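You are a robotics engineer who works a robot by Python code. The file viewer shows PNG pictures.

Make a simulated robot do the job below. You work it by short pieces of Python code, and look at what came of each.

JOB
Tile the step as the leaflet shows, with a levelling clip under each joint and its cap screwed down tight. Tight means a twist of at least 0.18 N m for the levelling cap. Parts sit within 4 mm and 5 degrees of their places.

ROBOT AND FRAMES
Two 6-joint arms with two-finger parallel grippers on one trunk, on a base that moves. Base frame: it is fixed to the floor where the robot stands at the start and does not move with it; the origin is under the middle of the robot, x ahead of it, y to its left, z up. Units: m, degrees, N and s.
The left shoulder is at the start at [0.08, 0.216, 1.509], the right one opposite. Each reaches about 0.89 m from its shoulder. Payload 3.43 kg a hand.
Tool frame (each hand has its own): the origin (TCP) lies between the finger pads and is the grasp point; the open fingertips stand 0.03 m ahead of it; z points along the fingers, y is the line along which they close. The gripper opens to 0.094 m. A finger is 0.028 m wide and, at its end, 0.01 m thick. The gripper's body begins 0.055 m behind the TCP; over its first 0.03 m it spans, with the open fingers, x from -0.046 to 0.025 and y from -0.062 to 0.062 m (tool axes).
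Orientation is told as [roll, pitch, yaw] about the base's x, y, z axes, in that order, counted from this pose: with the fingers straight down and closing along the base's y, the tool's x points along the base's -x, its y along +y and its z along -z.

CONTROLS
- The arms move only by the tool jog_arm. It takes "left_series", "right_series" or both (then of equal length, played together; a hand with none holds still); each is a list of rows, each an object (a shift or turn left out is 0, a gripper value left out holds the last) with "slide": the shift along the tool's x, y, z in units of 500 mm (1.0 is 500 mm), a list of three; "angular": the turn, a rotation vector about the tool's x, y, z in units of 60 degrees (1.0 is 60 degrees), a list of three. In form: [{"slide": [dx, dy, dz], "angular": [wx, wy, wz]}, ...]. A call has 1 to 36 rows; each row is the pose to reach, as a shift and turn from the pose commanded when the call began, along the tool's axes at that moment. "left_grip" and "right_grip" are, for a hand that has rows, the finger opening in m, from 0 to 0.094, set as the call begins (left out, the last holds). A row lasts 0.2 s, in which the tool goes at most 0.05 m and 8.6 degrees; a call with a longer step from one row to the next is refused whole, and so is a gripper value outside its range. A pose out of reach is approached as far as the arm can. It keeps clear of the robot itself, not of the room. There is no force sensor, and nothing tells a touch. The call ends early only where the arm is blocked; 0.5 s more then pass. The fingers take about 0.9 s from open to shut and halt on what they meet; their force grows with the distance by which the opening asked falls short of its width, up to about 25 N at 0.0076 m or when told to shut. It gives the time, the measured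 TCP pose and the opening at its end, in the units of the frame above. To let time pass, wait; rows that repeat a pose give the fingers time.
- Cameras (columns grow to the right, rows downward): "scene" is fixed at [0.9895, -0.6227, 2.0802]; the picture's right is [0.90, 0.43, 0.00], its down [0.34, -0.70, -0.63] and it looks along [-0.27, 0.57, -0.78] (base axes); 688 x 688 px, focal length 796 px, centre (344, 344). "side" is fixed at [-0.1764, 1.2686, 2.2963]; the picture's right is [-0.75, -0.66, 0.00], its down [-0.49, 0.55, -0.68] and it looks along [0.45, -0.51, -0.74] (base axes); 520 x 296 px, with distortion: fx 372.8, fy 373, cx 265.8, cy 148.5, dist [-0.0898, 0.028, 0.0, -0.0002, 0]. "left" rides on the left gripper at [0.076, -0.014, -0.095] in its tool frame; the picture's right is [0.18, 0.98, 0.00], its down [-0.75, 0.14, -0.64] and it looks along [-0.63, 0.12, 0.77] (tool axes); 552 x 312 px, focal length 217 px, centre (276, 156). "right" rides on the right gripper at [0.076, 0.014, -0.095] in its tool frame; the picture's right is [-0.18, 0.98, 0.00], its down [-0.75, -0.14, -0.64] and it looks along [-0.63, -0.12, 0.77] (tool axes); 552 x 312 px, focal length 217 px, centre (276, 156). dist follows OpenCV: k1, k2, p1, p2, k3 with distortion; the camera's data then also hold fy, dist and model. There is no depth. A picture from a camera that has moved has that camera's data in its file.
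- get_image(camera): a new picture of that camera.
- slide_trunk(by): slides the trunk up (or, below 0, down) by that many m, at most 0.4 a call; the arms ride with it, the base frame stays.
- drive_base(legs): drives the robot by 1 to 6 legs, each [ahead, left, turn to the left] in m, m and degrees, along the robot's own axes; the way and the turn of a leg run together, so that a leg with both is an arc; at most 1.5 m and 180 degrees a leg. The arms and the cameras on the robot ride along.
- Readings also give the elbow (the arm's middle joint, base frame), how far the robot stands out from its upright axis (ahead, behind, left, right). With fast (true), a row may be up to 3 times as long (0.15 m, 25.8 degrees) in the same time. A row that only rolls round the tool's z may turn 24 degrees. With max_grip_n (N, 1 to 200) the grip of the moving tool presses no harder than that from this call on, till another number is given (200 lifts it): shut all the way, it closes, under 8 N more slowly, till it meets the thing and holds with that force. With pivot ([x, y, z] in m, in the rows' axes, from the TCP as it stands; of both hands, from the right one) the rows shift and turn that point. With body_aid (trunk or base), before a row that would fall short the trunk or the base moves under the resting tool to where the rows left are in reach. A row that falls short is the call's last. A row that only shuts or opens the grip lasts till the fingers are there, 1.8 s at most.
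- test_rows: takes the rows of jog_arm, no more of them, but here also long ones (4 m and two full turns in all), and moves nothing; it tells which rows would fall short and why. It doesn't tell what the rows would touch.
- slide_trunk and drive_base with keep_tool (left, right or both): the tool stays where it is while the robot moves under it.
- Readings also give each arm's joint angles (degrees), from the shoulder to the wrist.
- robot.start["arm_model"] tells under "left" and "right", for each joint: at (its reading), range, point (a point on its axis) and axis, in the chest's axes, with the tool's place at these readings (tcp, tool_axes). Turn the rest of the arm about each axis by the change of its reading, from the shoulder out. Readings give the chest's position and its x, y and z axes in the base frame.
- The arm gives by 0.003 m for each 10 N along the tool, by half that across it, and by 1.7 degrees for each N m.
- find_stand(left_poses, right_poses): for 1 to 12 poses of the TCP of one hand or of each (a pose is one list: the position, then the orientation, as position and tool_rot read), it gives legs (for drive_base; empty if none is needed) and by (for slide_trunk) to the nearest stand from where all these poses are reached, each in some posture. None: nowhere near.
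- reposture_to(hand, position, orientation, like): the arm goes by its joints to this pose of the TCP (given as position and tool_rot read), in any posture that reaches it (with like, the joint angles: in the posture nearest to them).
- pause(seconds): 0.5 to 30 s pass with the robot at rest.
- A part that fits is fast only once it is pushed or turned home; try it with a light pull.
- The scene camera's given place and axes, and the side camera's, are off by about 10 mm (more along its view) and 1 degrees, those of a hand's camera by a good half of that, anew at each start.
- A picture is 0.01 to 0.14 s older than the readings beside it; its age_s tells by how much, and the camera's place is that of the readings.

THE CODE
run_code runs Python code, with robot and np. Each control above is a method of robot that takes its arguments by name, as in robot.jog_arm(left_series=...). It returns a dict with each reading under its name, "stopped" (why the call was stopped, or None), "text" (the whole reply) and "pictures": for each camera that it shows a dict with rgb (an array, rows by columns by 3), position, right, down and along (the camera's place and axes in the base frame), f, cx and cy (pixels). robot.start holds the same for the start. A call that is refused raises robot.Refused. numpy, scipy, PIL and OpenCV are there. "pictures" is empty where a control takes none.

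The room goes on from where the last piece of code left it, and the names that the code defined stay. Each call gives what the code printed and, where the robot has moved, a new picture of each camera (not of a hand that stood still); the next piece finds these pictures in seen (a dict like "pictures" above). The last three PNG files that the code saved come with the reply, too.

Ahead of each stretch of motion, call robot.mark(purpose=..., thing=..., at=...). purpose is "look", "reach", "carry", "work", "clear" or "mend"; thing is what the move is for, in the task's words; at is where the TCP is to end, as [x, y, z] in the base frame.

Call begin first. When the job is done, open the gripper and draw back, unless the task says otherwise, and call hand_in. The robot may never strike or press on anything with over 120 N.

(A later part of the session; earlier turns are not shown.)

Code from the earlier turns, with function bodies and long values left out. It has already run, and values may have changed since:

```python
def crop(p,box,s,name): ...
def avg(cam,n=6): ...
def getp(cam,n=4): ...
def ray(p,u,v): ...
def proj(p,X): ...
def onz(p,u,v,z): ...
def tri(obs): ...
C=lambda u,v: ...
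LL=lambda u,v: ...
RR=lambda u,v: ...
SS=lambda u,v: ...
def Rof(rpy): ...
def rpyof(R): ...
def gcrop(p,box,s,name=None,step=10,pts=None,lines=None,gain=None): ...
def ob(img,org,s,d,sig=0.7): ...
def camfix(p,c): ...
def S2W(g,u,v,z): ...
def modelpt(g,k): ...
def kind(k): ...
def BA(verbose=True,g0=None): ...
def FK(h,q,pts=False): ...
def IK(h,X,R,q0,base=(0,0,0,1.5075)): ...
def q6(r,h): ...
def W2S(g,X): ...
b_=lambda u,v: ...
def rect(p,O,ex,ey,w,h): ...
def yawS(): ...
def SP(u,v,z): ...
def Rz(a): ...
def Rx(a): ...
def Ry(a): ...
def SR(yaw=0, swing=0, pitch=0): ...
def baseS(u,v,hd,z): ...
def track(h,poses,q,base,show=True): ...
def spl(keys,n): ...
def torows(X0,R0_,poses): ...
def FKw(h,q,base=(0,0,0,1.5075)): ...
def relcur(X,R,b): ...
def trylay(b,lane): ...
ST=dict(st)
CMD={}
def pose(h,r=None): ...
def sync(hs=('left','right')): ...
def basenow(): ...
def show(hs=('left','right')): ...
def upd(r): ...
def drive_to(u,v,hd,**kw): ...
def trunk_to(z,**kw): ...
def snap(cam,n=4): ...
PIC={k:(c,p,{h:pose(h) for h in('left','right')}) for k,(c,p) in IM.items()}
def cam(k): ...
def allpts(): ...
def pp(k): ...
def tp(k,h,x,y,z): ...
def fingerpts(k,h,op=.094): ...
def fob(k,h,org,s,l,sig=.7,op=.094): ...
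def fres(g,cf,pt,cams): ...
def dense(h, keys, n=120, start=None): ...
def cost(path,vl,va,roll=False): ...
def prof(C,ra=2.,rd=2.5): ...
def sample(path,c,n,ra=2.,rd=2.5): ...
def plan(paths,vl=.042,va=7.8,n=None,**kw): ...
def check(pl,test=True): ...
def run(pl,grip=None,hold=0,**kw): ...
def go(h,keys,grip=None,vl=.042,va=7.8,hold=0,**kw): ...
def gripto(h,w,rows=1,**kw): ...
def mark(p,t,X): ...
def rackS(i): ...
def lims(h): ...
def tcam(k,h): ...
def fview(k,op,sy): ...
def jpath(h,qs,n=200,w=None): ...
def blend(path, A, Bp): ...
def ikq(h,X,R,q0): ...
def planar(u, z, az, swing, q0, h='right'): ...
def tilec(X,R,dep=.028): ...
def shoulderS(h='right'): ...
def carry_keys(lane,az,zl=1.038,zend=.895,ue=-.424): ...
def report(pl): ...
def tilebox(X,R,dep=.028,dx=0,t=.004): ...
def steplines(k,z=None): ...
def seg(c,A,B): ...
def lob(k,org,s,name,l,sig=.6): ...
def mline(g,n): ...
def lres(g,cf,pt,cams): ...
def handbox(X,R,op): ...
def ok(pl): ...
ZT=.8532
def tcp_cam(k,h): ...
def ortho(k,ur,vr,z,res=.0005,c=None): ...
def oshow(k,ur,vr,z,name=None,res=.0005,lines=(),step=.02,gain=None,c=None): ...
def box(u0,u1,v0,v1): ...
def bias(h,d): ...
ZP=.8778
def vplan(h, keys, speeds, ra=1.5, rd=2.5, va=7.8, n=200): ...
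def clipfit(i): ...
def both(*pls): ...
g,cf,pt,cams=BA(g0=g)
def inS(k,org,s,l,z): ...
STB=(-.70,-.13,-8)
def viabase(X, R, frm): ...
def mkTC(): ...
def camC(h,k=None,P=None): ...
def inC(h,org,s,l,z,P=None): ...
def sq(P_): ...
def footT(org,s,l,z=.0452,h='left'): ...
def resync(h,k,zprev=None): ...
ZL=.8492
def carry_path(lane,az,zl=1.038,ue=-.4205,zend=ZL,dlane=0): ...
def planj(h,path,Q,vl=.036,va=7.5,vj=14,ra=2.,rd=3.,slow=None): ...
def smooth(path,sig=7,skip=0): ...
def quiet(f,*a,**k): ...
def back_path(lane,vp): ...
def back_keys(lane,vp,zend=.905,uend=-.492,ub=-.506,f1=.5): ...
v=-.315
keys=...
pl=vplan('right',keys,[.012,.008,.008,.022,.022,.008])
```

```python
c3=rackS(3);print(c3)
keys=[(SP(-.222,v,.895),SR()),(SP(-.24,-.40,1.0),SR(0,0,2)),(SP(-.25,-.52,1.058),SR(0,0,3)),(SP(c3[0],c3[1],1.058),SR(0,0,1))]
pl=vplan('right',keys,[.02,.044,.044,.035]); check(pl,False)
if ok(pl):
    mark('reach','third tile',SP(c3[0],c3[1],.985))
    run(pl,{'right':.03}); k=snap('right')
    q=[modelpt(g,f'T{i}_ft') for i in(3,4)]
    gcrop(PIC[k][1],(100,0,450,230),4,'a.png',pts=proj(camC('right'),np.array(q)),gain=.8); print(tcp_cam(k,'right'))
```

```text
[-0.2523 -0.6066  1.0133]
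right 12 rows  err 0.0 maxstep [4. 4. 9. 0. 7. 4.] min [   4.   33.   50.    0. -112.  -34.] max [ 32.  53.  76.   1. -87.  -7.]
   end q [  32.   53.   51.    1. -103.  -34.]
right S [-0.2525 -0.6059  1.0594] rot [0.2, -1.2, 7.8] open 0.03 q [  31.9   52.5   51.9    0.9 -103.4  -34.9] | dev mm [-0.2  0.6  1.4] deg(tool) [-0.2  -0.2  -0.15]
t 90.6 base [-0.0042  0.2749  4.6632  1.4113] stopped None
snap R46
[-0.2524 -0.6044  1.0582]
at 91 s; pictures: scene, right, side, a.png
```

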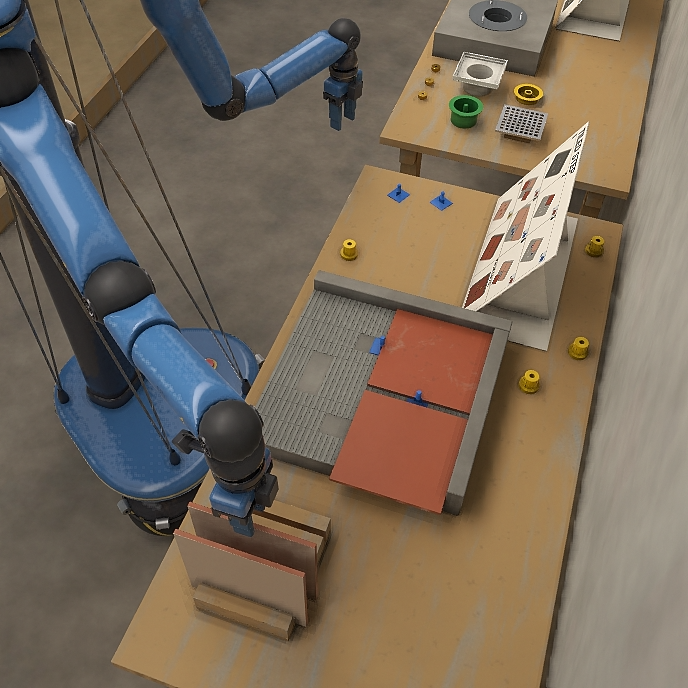

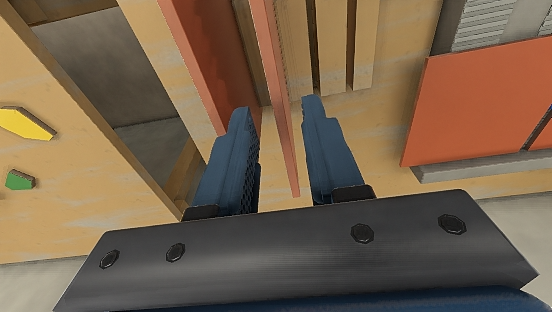

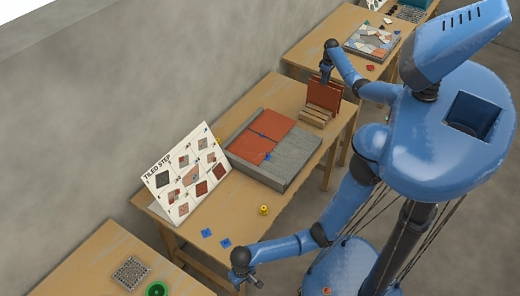

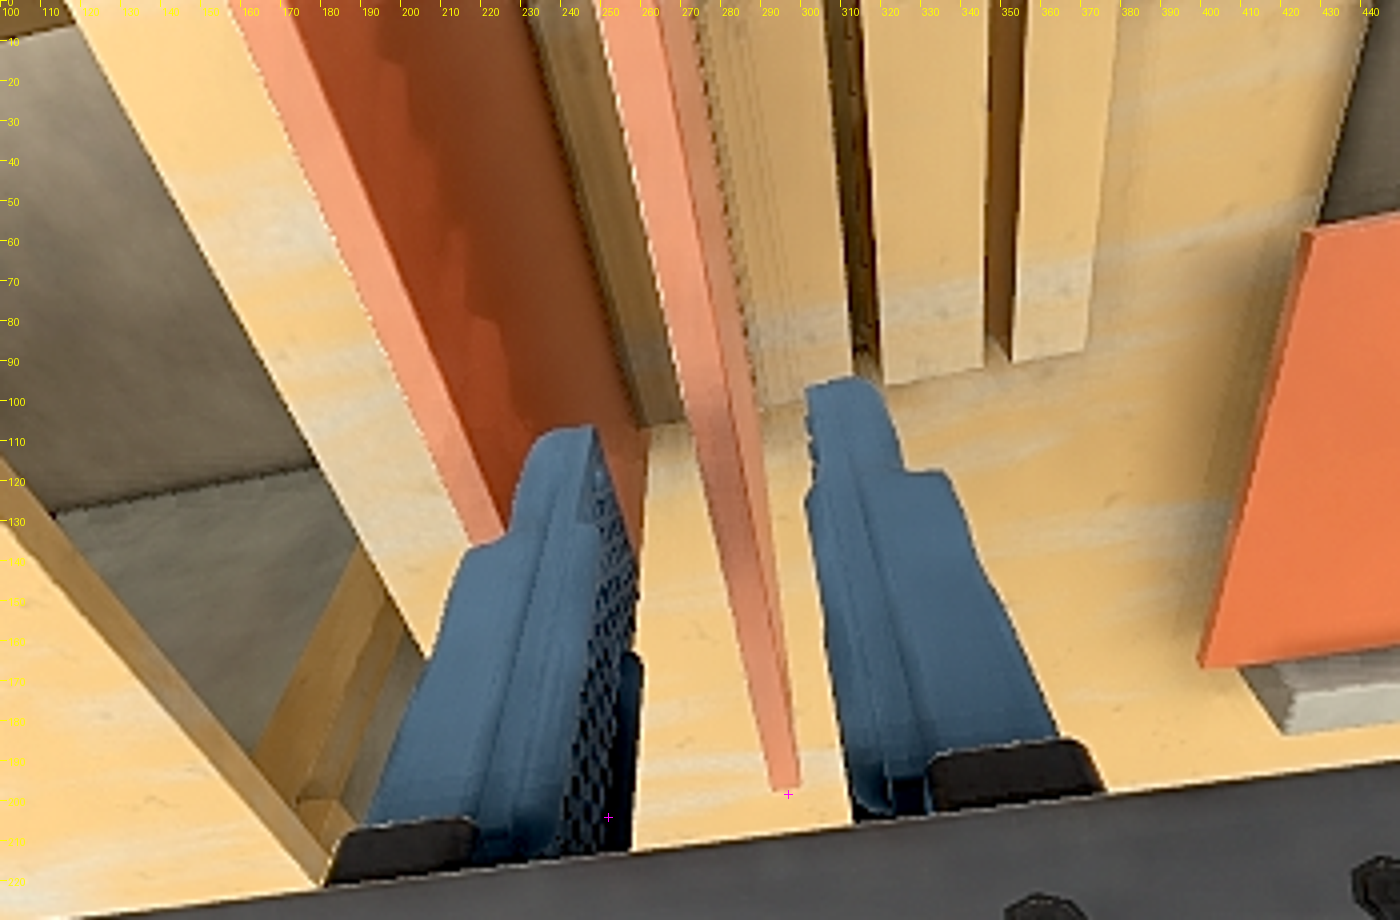

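```python
print('wall',inC('right',(100,0),4,[(55,515),(315,465)],0))
bias('right',(0,.7,.5))
e=inC('right',(100,0),4,[(598,0),(658,0),(771,792),(801,787)],1.013); print(e)
uc=-.2522; vc=(e[:2,1].mean()*.6+e[2:,1].mean()*.4); print(e[2:,0].mean()-.0997,vc)
X=SP(uc,vc,.985)
pl=vplan('right',[(SP(uc,vc,1.04),SR()),(X,SR())],[.02,.025]); check(pl,False)
if ok(pl):
    run(pl,{'right':.027}); gripto('right',0); k=snap('right'); print(tcp_cam(k,'right'))
    path,Q=carry_path(-.1065,6)
    pl=planj('right',path,Q,vl=.038,va=7.8,vj=15,rd=2,slow=.007); report(pl); check(pl)
```

```text
wall [[ 0.2252 -1.7406  0.    ]
 [ 0.2219 -1.2967  0.    ]]
[[-0.3166 -0.609   1.013 ]
 [-0.3152 -0.6015  1.013 ]
 [-0.1539 -0.6103  1.013 ]
 [-0.1544 -0.6028  1.013 ]]
-0.2538212944063739 -0.6057656670095364
right 6 rows  err 0.0 maxstep [0. 0. 4. 0. 3. 0.] min [  31.   53.   37.   -0. -103.  -34.] max [ 32.  54.  50.   0. -90. -34.]
   end q [ 31.  54.  37.  -0. -90. -34.]
right S [-0.2521 -0.6059  0.984 ] rot [0.0, -0.3, 7.5] open 0.027 q [ 31.6  52.9  37.8   0.1 -90.4 -34.5] | dev mm [ 0.1 -0.1 -1. ] deg(tool) [ 0.   -0.3   0.15]
t 92.2 base [-0.0041  0.2748  4.6632  1.4113] stopped None
right S [-0.2519 -0.6059  0.9836] rot [0.0, -0.3, 7.5] open 0.0126 q [ 31.6  53.   37.5   0.1 -90.3 -34.5] | dev mm [ 0.3 -0.1 -1.4] deg(tool) [ 0.   -0.3   0.15]
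t 93.2 base [-0.004   0.2748  4.6632  1.4113] stopped None
snap R47
[-0.2514 -0.6057  0.9833]
[ 32.  53.  38.   0. -90. -34.] [-0.2537 -0.607   0.9838]
[ 31.  53.  45.  -0. -98. -34.] [-0.2522 -0.6058  1.026 ]
[  29.   47.   60.    3. -107.  -16.] [-0.2562 -0.5558  1.038 ]
[  20.   31.   87.   12. -114.   25.] [-0.27   -0.4166  1.036 ]
[   8.   15.  110.   14. -104.   60.] [-0.295  -0.2959  1.033 ]
[ -9.  -5. 123.   0. -75.  90.] [-0.33   -0.2028  1.015 ]
[ -9. -19. 121.   0. -41.  90.] [-0.36  -0.206  0.988]
[ -9. -25. 110.   0.  -7.  90.] [-0.385  -0.2086  0.955 ]
[ -9. -25.  97.   0.  15.  90.] [-0.402  -0.2104  0.922 ]
[-16. -25.  93.  23.  22.  68.] [-0.408  -0.1948  0.913 ]
[-27. -23.  90.  45.  31.  49.] [-0.413  -0.1688  0.905 ]
[-39. -20.  86.  60.  42.  38.] [-0.418  -0.1356  0.896 ]
[-46. -16.  80.  65.  49.  35.] [-0.4205 -0.1096  0.882 ]
[-47. -14.  75.  63.  51.  39.] [-0.4205 -0.1065  0.865 ]
[-47. -13.  70.  61.  53.  42.] [-0.4205 -0.1065  0.8492]
[-0.252 -0.606  0.994] tors 0.00 zmin 0.822 vmin -0.606 vmax -0.606 umax -0.152
[-0.251 -0.605  1.023] tors 0.01 zmin 0.850 vmin -0.605 vmax -0.604 umax -0.151
[-0.252 -0.587  1.042] tors -0.00 zmin 0.870 vmin -0.597 vmax -0.576 umax -0.152
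[-0.255 -0.563  1.039] tors 0.00 zmin 0.867 vmin -0.586 vmax -0.533 umax -0.156
[-0.255 -0.533  1.04 ] tors -0.01 zmin 0.867 vmin -0.569 vmax -0.487 umax -0.156
[-0.257 -0.496  1.04 ] tors -0.01 zmin 0.868 vmin -0.545 vmax -0.433 umax -0.156
[-0.261 -0.459  1.039] tors -0.01 zmin 0.868 vmin -0.519 vmax -0.380 umax -0.161
[-0.269 -0.422  1.037] tors -0.00 zmin 0.868 vmin -0.492 vmax -0.330 umax -0.170
[-0.276 -0.387  1.036] tors -0.01 zmin 0.868 vmin -0.466 vmax -0.286 umax -0.178
[-0.281 -0.355  1.036] tors -0.02 zmin 0.870 vmin -0.441 vmax -0.247 umax -0.180
[-0.288 -0.321  1.036] tors -0.02 zmin 0.874 vmin -0.413 vmax -0.205 umax -0.184
[-0.298 -0.285  1.031] tors 0.01 zmin 0.874 vmin -0.382 vmax -0.163 umax -0.193
[-0.307 -0.251  1.027] tors 0.01 zmin 0.875 vmin -0.351 vmax -0.131 umax -0.200
[-0.315 -0.224  1.025] tors 0.00 zmin 0.882 vmin -0.326 vmax -0.109 umax -0.203
[-0.325 -0.207  1.02 ] tors -0.00 zmin 0.889 vmin -0.308 vmax -0.095 umax -0.203
[-0.341 -0.204  1.001] tors -0.00 zmin 0.885 vmin -0.306 vmax -0.091 umax -0.204
[-0.354 -0.205  0.989] tors -0.00 zmin 0.891 vmin -0.307 vmax -0.091 umax -0.203
[-0.362 -0.206  0.986] tors -0.00 zmin 0.908 vmin -0.308 vmax -0.091 umax -0.200
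[-0.375 -0.208  0.972] tors -0.00 zmin 0.912 vmin -0.310 vmax -0.091 umax -0.204
[-0.385 -0.209  0.955] tors -0.00 zmin 0.915 vmin -0.311 vmax -0.092 umax -0.208
[-0.393 -0.209  0.937] tors -0.00 zmin 0.916 vmin -0.311 vmax -0.091 umax -0.213
[-0.403 -0.201  0.92 ] tors 0.00 zmin 0.914 vmin -0.303 vmax -0.084 umax -0.222
[-0.406 -0.195  0.916] tors -0.00 zmin 0.912 vmin -0.297 vmax -0.080 umax -0.226
[-0.41  -0.182  0.91 ] tors 0.00 zmin 0.909 vmin -0.283 vmax -0.071 umax -0.232
[-0.414 -0.16   0.903] tors -0.00 zmin 0.902 vmin -0.261 vmax -0.053 umax -0.239
[-0.419 -0.127  0.89 ] tors 0.01 zmin 0.890 vmin -0.228 vmax -0.025 umax -0.246
[-0.42  -0.111  0.871] tors -0.00 zmin 0.871 vmin -0.211 vmax -0.011 umax -0.248
[-0.42  -0.108  0.857] tors -0.00 zmin 0.857 vmin -0.208 vmax -0.007 umax -0.248
[-0.42  -0.107  0.851] tors -0.00 zmin 0.851 vmin -0.207 vmax -0.007 umax -0.248
[-0.42  -0.106  0.849] tors -0.00 zmin 0.849 vmin -0.206 vmax -0.006 umax -0.249
right 30 rows  err 0.0 maxstep [11.  7.  8. 14. 15. 12.] min [ -47.  -26.   39.   -0. -114.  -34.] max [ 31.  53. 123.  63.  53.  90.]
   end q [-47. -13.  70.  61.  53.  43.]
every row is in reach
at 93 s; pictures: scene, right, side
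```

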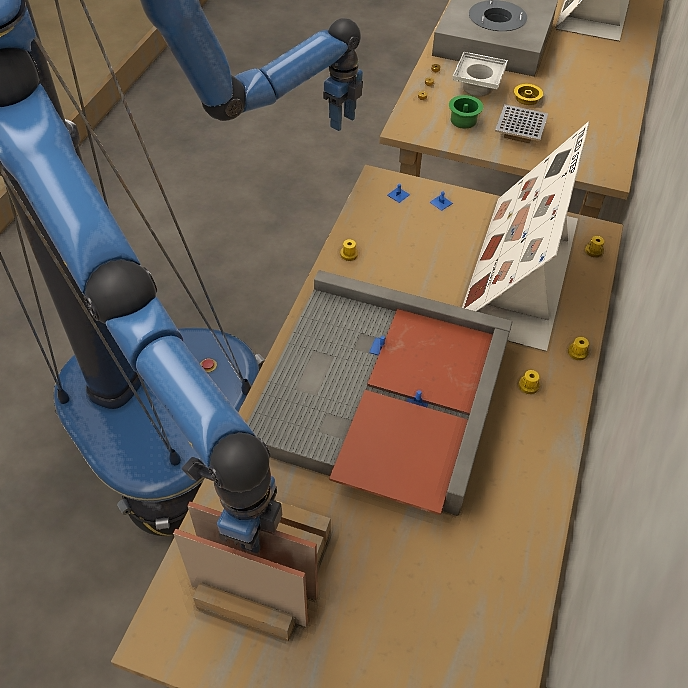

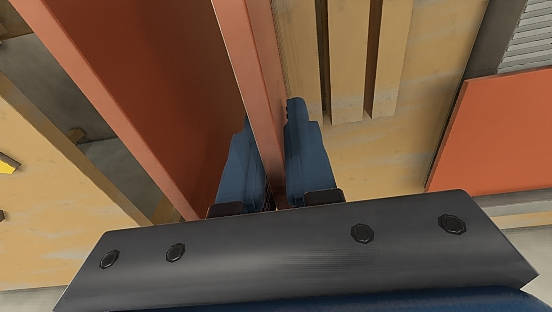

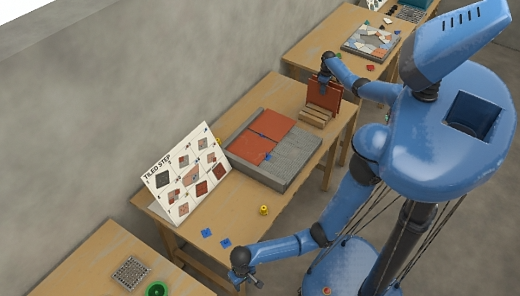

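```python
bias('right',(.3,0,-.9))
def carry_path(lane,az,zl=1.038,ue=-.4205,zend=ZL):
    q0=q6(ST,'right'); X0=W2S(g,CMD['right'][0]); v0=X0[1]; qs=[q0]
    sh=shoulderS(); vp=sh[1]+(-.35-sh[0])*np.tan(np.radians(az))
    qs.append(ikq('right',SP(X0[0],X0[1],zl-.012),SR(),qs[-1]))
    qs.append(ikq('right',SP(X0[0]-.004,v0+.05,zl+.002),SR(-15,3),qs[-1]))
    qs.append(ikq('right',SP(-.275,v0+(vp-v0)*.47,zl+.002),SR(-42,14),qs[-1]))
    qs.append(ikq('right',SP(-.31,v0+(vp-v0)*.77,zl+.002),SR(-70+az*.7,27),qs[-1]))
    for u,z,s in((-.35,1.022,45),(-.378,.992,62),(-.396,.957,77),(-.408,.924,87)): qs.append(planar(u,z,az,s,qs[-1]))
    vp=W2S(g,FKw('right',qs[-1],basenow())[0])[1]; sg=np.sign(lane-vp-.001*az)
    far=abs(lane-vp)>.04
    L_=((.15,-.411,.914),(.4,-.415,.905),(.72,-.419,.896),(.97,ue,.882),(1,ue,.865),(1,ue,zend)) if far else ((.3,-.413,.902),(.7,-.418,.88),(1,ue,.862),(1,ue,zend))
    for f,u,z in L_:
        qs.append(ikq('right',SP(u,vp+(lane-vp)*f,z),SR(-90+az*(1-f)**1.5,90.2 if f>.2 else 89),qs[-1]+[0,0,0,sg*8,5,-sg*8]))
    path,Q=jpath('right',qs,260); path=smooth(blend(path,CMD['right'],(SP(ue,lane,zend),SR(-90,90.3))),5)
    return path,Q
def clear(path,P_,dep=.029):
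    d=[]
    for X,R in path:
        p=R.T@(SP(*P_)-X); d.append(np.linalg.norm(p-np.clip(p,[-.1,-.004,-dep],[.1,.004,.2-dep])))
    return min(d)
path,Q=carry_path(-.1065,6,zend=ZL+.002)
print([round(clear(path,p),4) for p in[(-.2015,-.101,.875),(-.1,-.2015,.875),(-.2,-.3,.853),(-.2,-.41,.853)]])
pl=planj('right',path,Q,vl=.038,va=7.8,vj=15,rd=1.5,slow=.008)
pl['right']+=[(SP(-.4205,vv,z),SR(-90,90.3)) for vv,z in((-.104,ZL+.0008),(-.101,ZL+.0003),(-.0992,ZL))]
check(pl,False)
if ok(pl):
    mark('carry','third tile',pl['right'][-1][0])
    run(pl); k=snap('right');k2=snap('scene');print(tcp_cam(k,'right'))
    oshow(k2,(-.47,-.17),(-.23,.04),ZT,'b.png',res=.0003,lines=[box(-.45,-.25,-.2,0)])
```

```text
IK miss 0.007672326025289055 [  21.   30.   90.   15. -114.   25.]
[0.0444, 0.1286, 0.0365, 0.0228]
right 33 rows  err 0.0 maxstep [11.  7.  9. 14. 15. 12.] min [ -49.  -27.   38.   -0. -114.  -34.] max [ 31.  54. 127.  63.  54.  90.]
   end q [-49. -12.  70.  62.  54.  42.]
right S [-0.4204 -0.1012  0.8501] rot [90.5, -0.1, -82.4] open 0.0126 q [-48.2 -12.   69.3  61.3  54.2  42.4] | dev mm [ 0.1 -2.   0.9] deg(tool) [-0.2  -0.05 -0.1 ]
t 100.1 base [-0.0039  0.2746  4.6575  1.4114] stopped None
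snap R48
snap sc49
[-0.4162 -0.0994  0.8484]
at 100 s; pictures: scene, right, side, b.png
```

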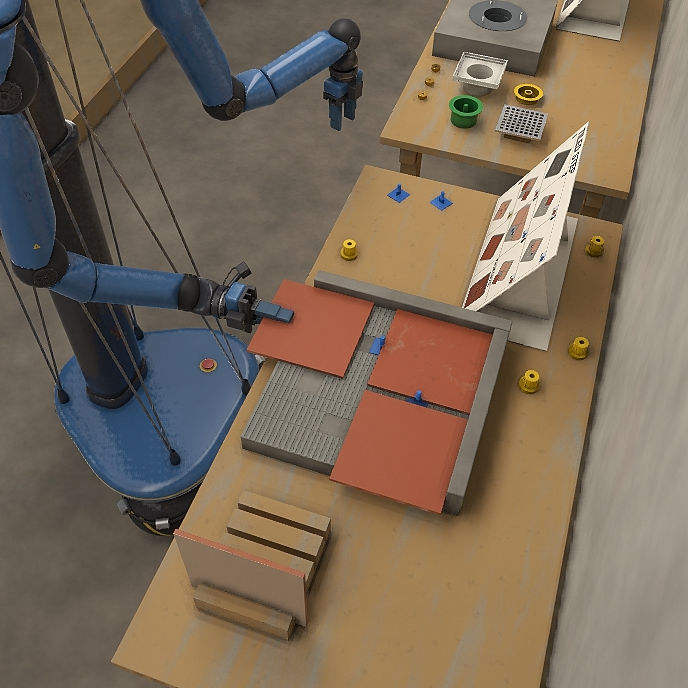

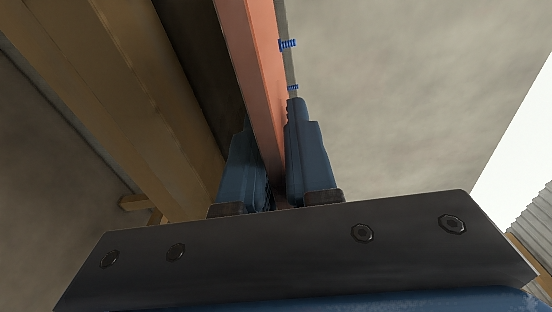

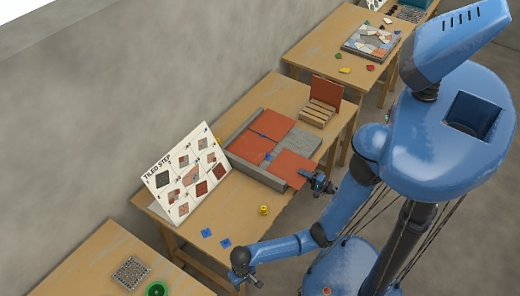

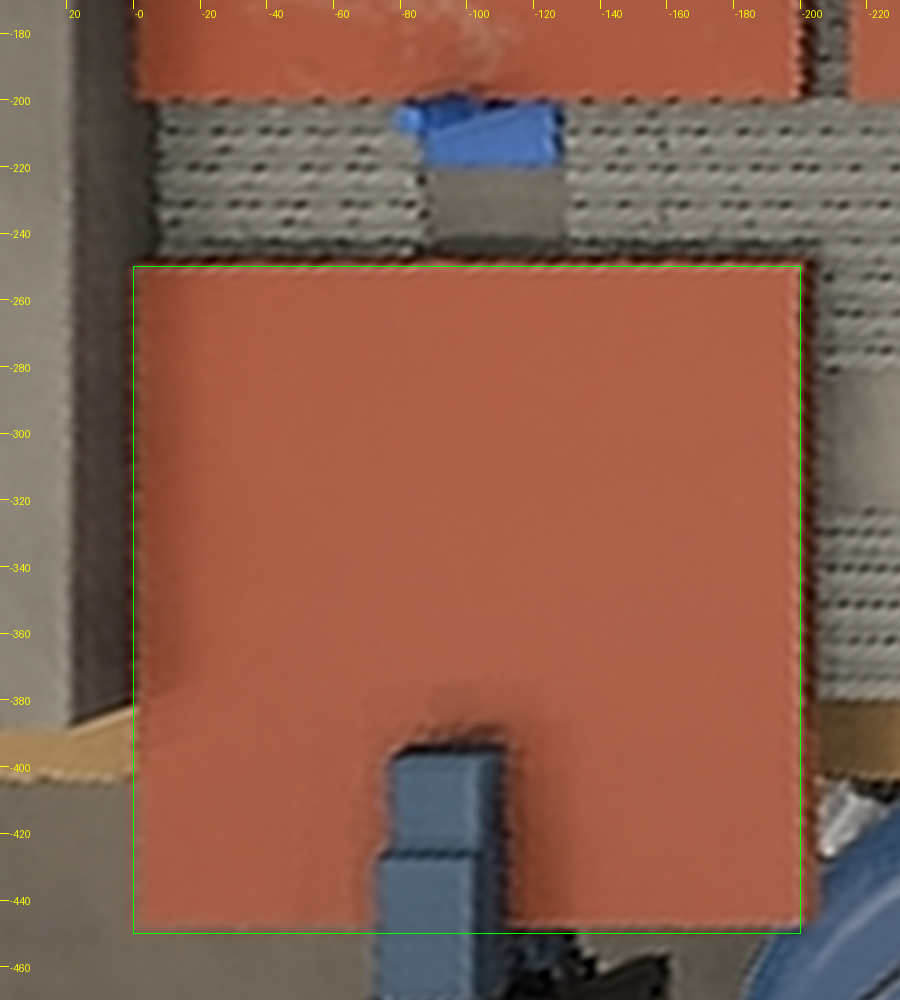

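```python
mark('clear','third tile',SP(-.492,-.1,.905))
gripto('right',.03)
pl=quiet(back_path,-.1005,-.19); check(pl,False)
for X,R in pl['right'][:12]:
    f,b=handbox(X,R,.03); print(W2S(g,X).round(3),'finger umax %.3f zmin %.3f'%(f[:,0].max(),f[:,2].min()))
if ok(pl):
    mark('reach','third tile',SP(-.492,-.1,.905))
    run(pl); k=snap('right');k2=snap('scene');print(tcp_cam(k,'right'))
    oshow(k2,(-.47,-.17),(-.23,.04),ZT,'b.png',res=.0003,lines=[box(-.448,-.248,-.2,0)])
```

```text
right S [-0.4198 -0.099   0.8485] rot [90.5, -0.1, -82.4] open 0.0307 q [-48.4 -11.9  69.1  61.4  54.3  42.3] | dev mm [ 0.7  0.2 -0.7] deg(tool) [-0.2  -0.05 -0.1 ]
t 100.9 base [-0.0041  0.2752  4.669   1.4113] stopped None
right 24 rows  err 0.0 maxstep [ 8.  6.  7. 17. 14. 17.] min [ -48.  -38.   71.  -14. -108.   28.] max [-10.  -5. 124.  62.  54. 104.]
   end q [ -31.   -5.  113.    0. -108.   28.]
[-0.427 -0.107  0.849] finger umax -0.397 zmin 0.814
[-0.444 -0.131  0.849] finger umax -0.414 zmin 0.814
[-0.466 -0.162  0.85 ] finger umax -0.436 zmin 0.816
[-0.489 -0.182  0.852] finger umax -0.456 zmin 0.820
[-0.497 -0.184  0.858] finger umax -0.463 zmin 0.826
[-0.502 -0.186  0.86 ] finger umax -0.466 zmin 0.828
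[-0.504 -0.188  0.863] finger umax -0.467 zmin 0.831
[-0.502 -0.189  0.87 ] finger umax -0.463 zmin 0.835
[-0.504 -0.189  0.876] finger umax -0.463 zmin 0.839
[-0.507 -0.19   0.878] finger umax -0.466 zmin 0.840
[-0.506 -0.189  0.885] finger umax -0.465 zmin 0.846
[-0.504 -0.185  0.892] finger umax -0.463 zmin 0.853
right S [-0.4928 -0.1015  0.9051] rot [0.2, -0.2, 7.6] open 0.0307 q [ -30.7   -5.6  113.5    0.  -107.7   27.9] | dev mm [-0.8 -1.   0.1] deg(tool) [-0.2  -0.2   0.05]
t 106.2 base [-0.0043  0.2749  4.6632  1.4113] stopped None
snap R50
snap sc51
[-0.4909 -0.1008  0.905 ]
at 106 s; pictures: scene, right, side, b.png
```

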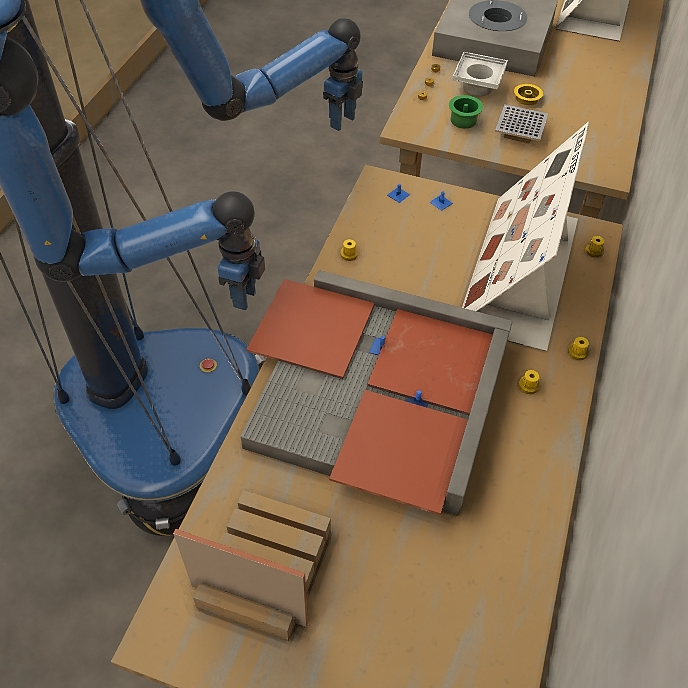

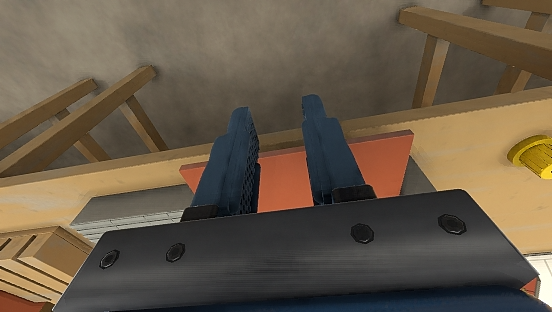

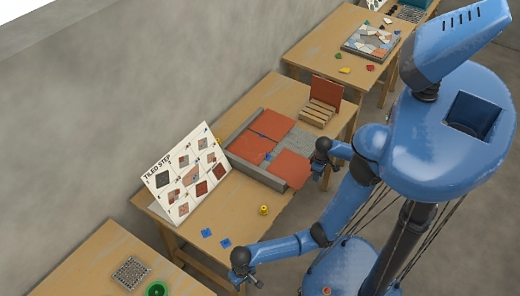

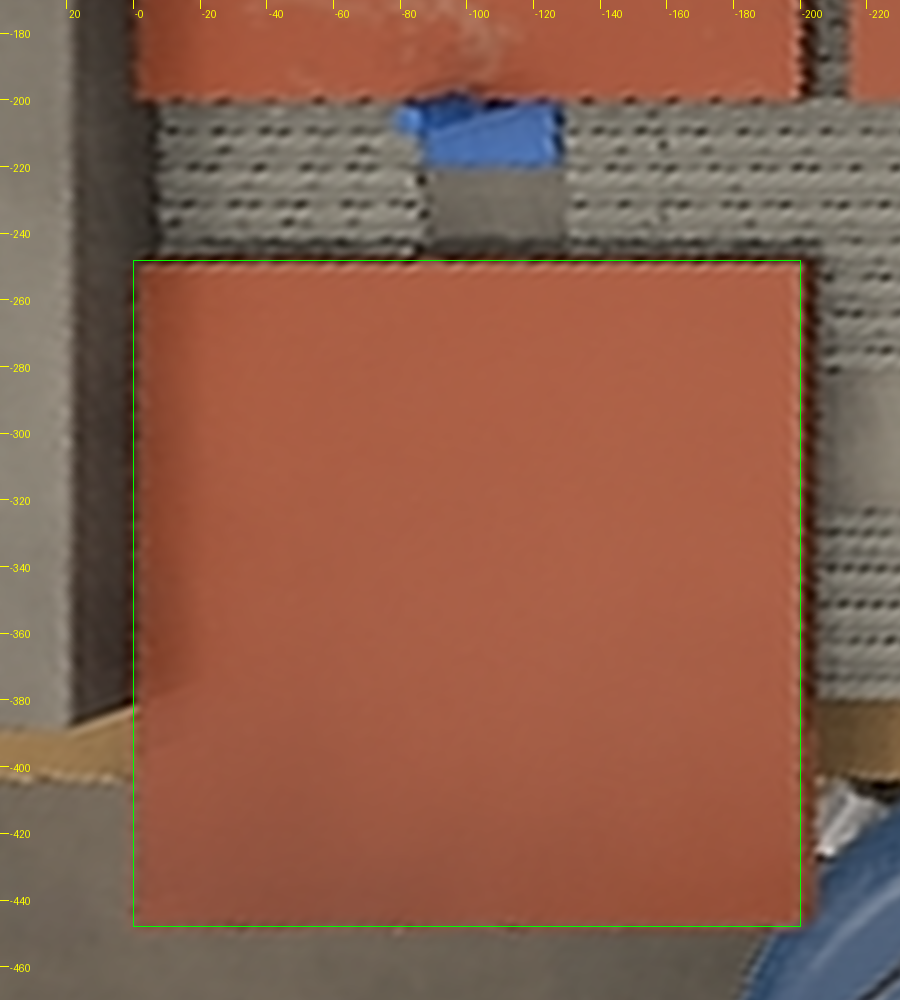

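```python
v=-.1
keys=[(SP(-.48,v,.876),SR()),(SP(-.467,v,.873),SR()),(SP(-.455,v,.873),SR()),(SP(-.43,v,.873),SR()),(SP(-.4148,v,.873),SR())]
pl=vplan('right',keys,[.011,.007,.007,.010,.006])
check(pl,False)
if ok(pl):
    mark('work','third tile',keys[-1][0])
    run(pl,{'right':.094}); k=snap('right');k2=snap('scene',8);print(tcp_cam(k,'right'))
    oshow(k2,(-.44,-.14),(-.26,.04),ZT,'a.png',res=.0003,lines=[box(-.4025,-.2025,-.2,0)])
```

```text
right 14 rows  err 0.0 maxstep [1. 1. 2. 0. 2. 1.] min [ -31.   -5.   96.    0. -107.   23.] max [ -26.    5.  113.    0. -101.   28.]
   end q [ -26.    5.   96.    0. -101.   23.]
right S [-0.4159 -0.1023  0.873 ] rot [0.1, 0.0, 7.6] open 0.094 q [ -25.4    4.7   96.4    0.  -101.    22.4] | dev mm [-1.1 -2.3  0. ] deg(tool) [-0.1  -0.    0.05]
t 109.5 base [-0.0033  0.2758  4.6632  1.4109] stopped None
snap R52
snap sc53
[-0.415  -0.0998  0.8739]
at 109 s; pictures: scene, right, side, a.png
```

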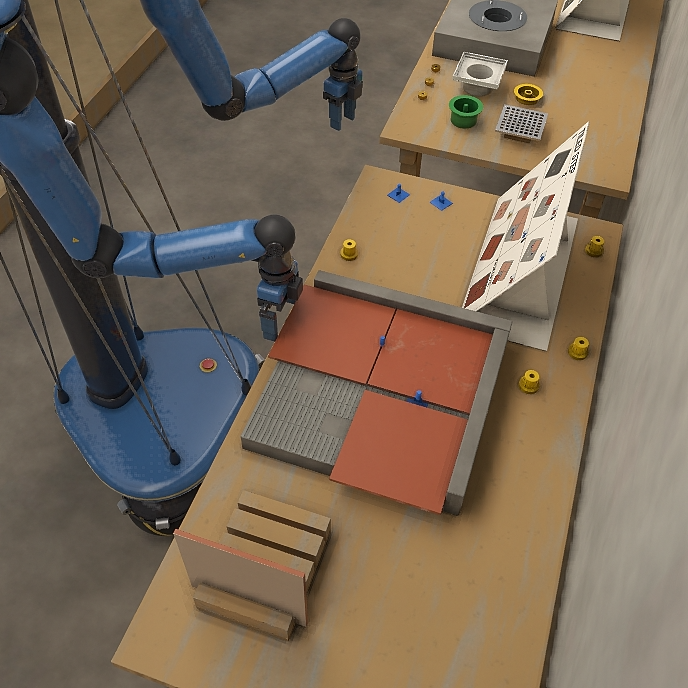

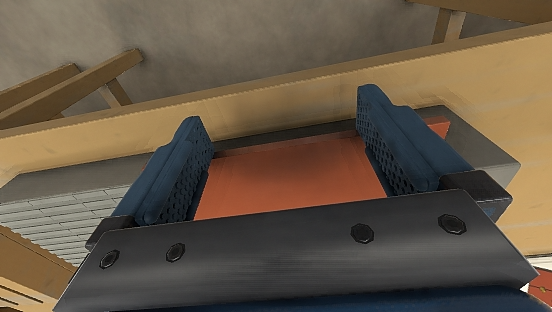

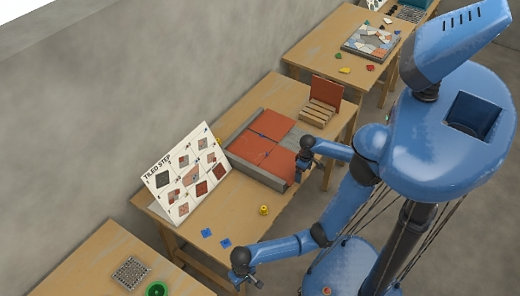

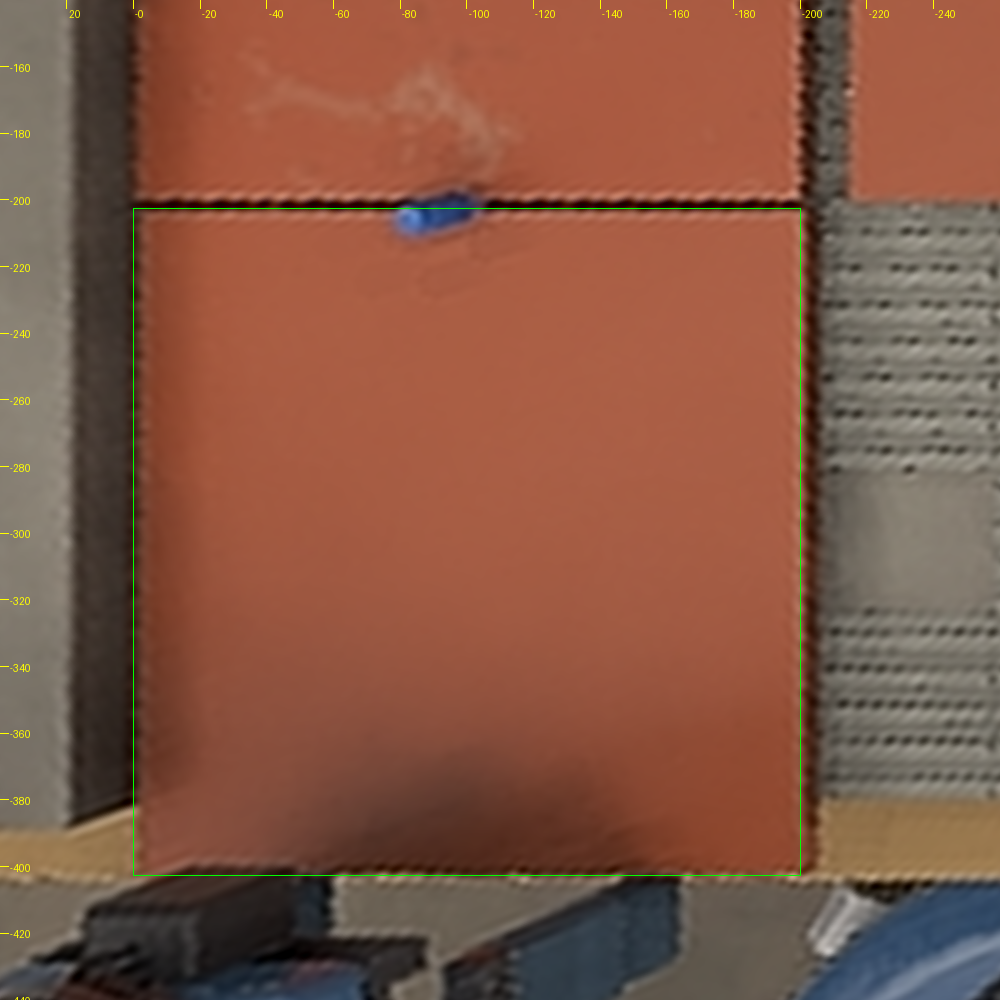

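```python
Xp,Rp=viabase(SP(-.103,-.492,.918),SR(),STB);print(W2S(g,Xp))
keys=[(SP(-.423,-.102,.895),SR()),(SP(-.385,-.15,.92),SR(1)),(Xp,Rp)]
pl=vplan('right',keys,[.018,.03,.044]); check(pl,False)
if ok(pl):
    mark('reach','second tile',SP(-.1,-.48,.875))
    run(pl); drive_to(*STB); show()
    kR=snap('right');kL=snap('left')
    resync('right',kR,.918); resync('left',kL,.898)
    oshow(kR,(-.2,.04),(-.5,-.3),ZT,'a.png',res=.00025,lines=[box(-.2,0,-.415,-.215)])
    gcrop(PIC[kL][1],(200,30,350,140),8,'b.png',gain=.8,pts=pp(kL))
```

```text
[-0.214  -0.3374  0.918 ]
right 12 rows  err 0.0 maxstep [5. 6. 9. 0. 4. 6.] min [ -26.    4.   57.   -0. -109.  -14.] max [  6.  37. 103.   0. -93.  23.]
   end q [  6.  37.  57.  -0. -93. -14.]
right S [-0.2142 -0.3383  0.9195] rot [0.0, -0.1, 12.5] open 0.094 q [  6.2  36.6  56.7   0.  -93.3 -14.1] | dev mm [-0.2 -1.   1.5] deg(tool) [ 0.   -0.1   0.16]
t 112.4 base [-0.0042  0.2762  4.6632  1.4106] stopped None
wanted [ 0.1493  0.1943 -0.3475] leg [ 0.1503 -0.0877] -5.010704708336531
left S [-0.3123  0.3967  0.8986] rot [0.1, -0.1, -16.0] open 0.0441 q [  57.2   11.5   92.3    0.  -103.7  -72.8] | dev mm [0. 0. 0.] deg(tool) [0. 0. 0.]
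right S [-0.1026 -0.4919  0.92  ] rot [0.0, -0.2, 7.6] open 0.094 q [  6.2  36.5  56.9   0.  -93.3 -14.1] | dev mm [0. 0. 0.] deg(tool) [0. 0. 0.]
t 114.5 base [ 0.148   0.1973 -0.275   1.4117] stopped None
snap R54
snap L55
resync [-0.1026 -0.4919  0.92  ] [-0.1019 -0.4892  0.921 ] [-0.1023 -0.4906  0.9192]
resync [-0.3123  0.3967  0.8986] [-0.3124  0.3978  0.8982] [-0.3124  0.3972  0.8982]
at 115 s; pictures: scene, right, left, side, a.png, b.png
```

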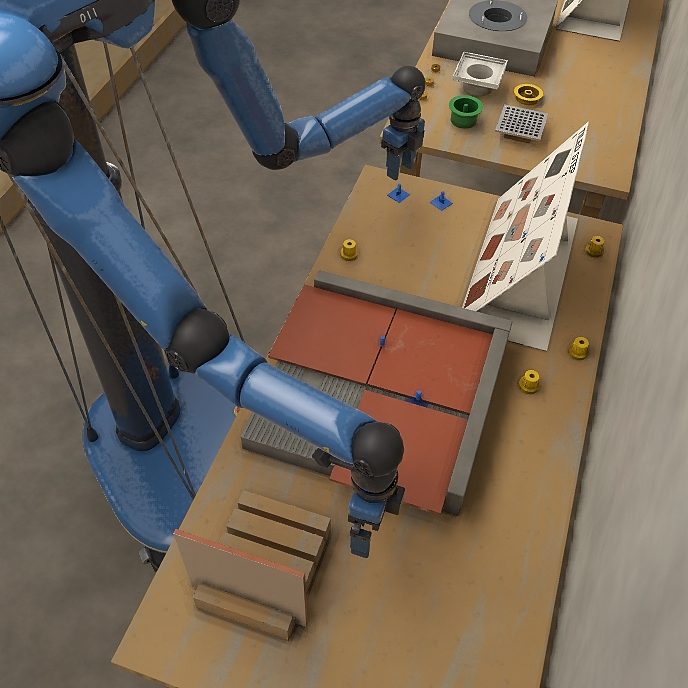

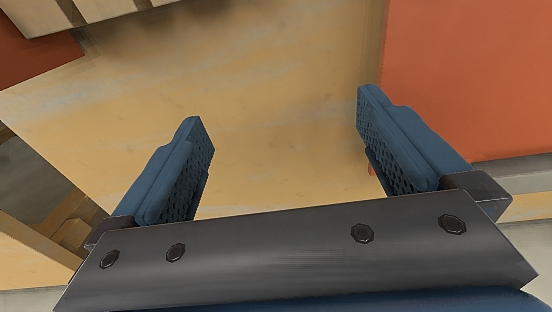

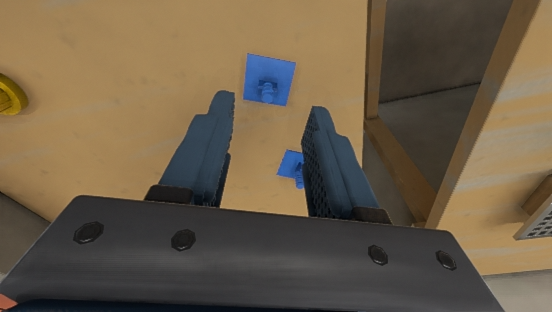

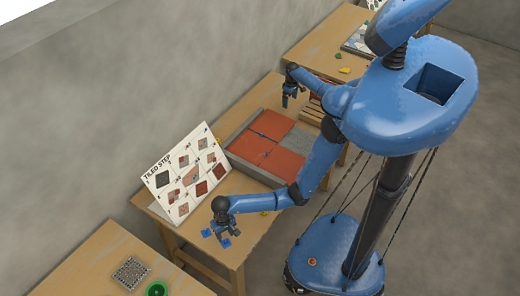

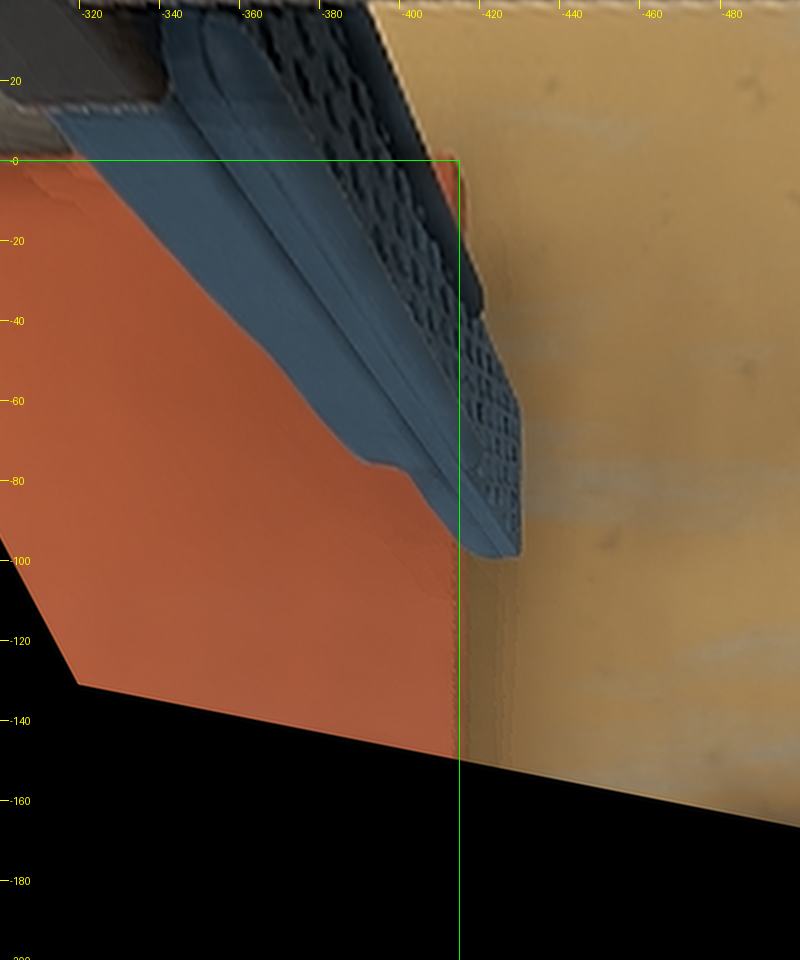

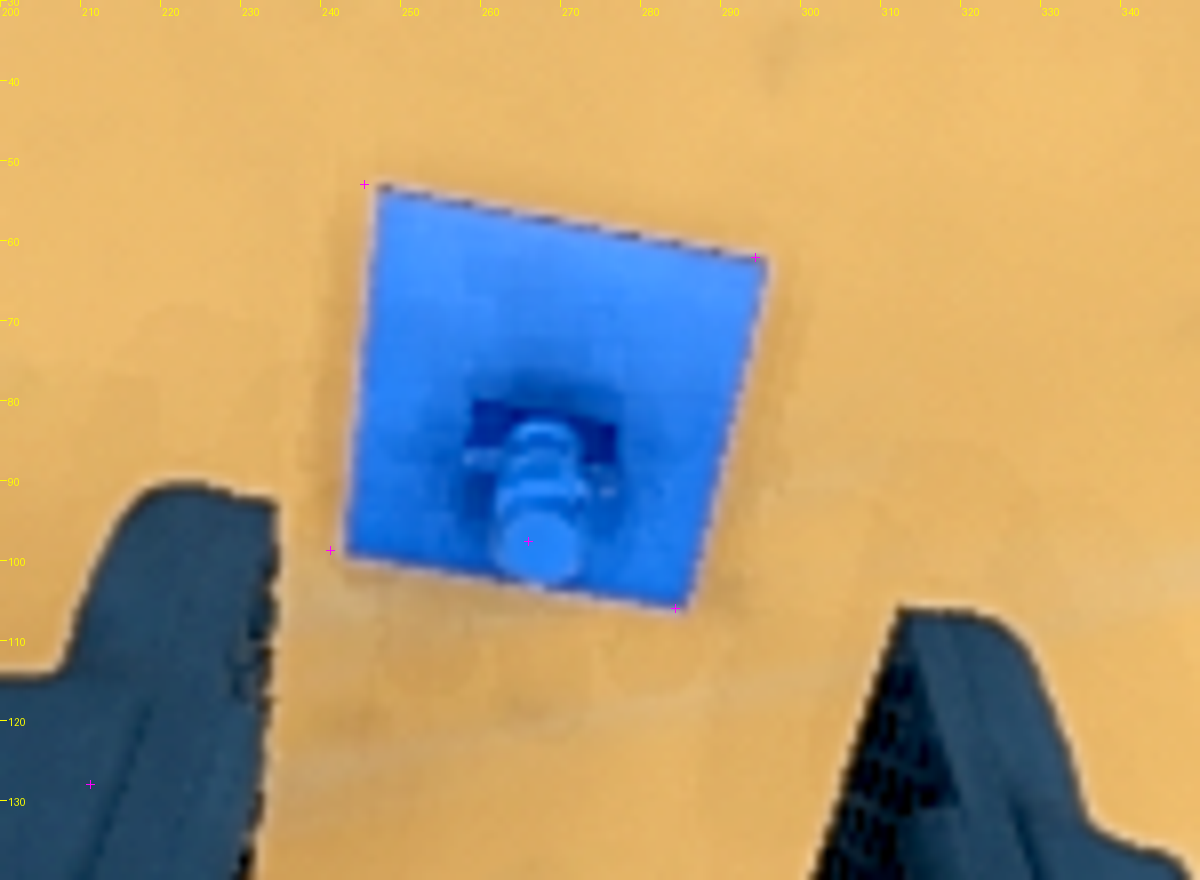

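```python
c_,a_=sq(inC('left',(200,30),8,[(378,183),(770,259),(689,611),(343,556)],g['zt']+.001))
print(inC('left',(200,30),8,[(540,548)],g['zt']+.031))
pll=vplan('left',[(SP(c_[0],c_[1],.872),SR(a_)),(SP(c_[0],c_[1],.8485),SR(a_))],[.014,.01])
pr=vplan('right',[(SP(-.1,-.486,.884),SR()),(SP(-.1,-.478,.876),SR()),(SP(-.1,-.4568,.876),SR())],[.02,.008,.005])
pl=both(pr,pll); check(pl,False)
if ok(pl):
    mark('work','second tile',pr['right'][-1][0])
    run(pl,{'left':.026}); kR=snap('right');k2=snap('scene',8)
    oshow(k2,(-.26,.04),(-.44,-.14),ZT,'a.png',res=.0003,lines=[box(-.2,0,-.4022,-.2022)])
    oshow(kR,(-.2,.04),(-.5,-.3),ZT,'b.png',res=.00025,lines=[box(-.2,0,-.4022,-.2022)])
```

```text
centre [-0.3106  0.3952  0.8033] sides 0.0401 0.0401 angle -23.59
[[-0.3097  0.3948  0.8333]]
right 10 rows  err 0.0 maxstep [1. 1. 4. 0. 4. 1.] min [  3.  37.  46.   0. -92. -14.] max [  6.  38.  55.   0. -84. -11.]
   end q [  3.  37.  48.   0. -85. -11.]
left 10 rows  err 0.0 maxstep [0. 0. 2. 0. 2. 0.] min [  57.   11.   84.   -0. -103.  -73.] max [ 57.  11.  92.   0. -95. -72.]
   end q [ 57.  11.  84.  -0. -95. -72.]
right S [-0.0977 -0.4591  0.8754] rot [-0.2, 0.1, 7.6] open 0.0932 q [  2.8  36.7  48.8  -0.3 -85.4 -10.7] | dev mm [ 2.3 -2.3 -0.6] deg(tool) [0.2  0.1  0.05]
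left S [-0.3103  0.3939  0.8485] rot [0.0, 0.0, -16.0] open 0.0259 q [ 56.9  11.1  83.9   0.  -95.  -72.5] | dev mm [ 0.3 -1.3  0. ] deg(tool) [0.   0.   0.06]
t 116.7 base [ 0.1523  0.1944 -0.2865  1.4126] stopped None
snap R56
snap sc57
at 117 s; pictures: scene, right, left, side, a.png, b.png
```

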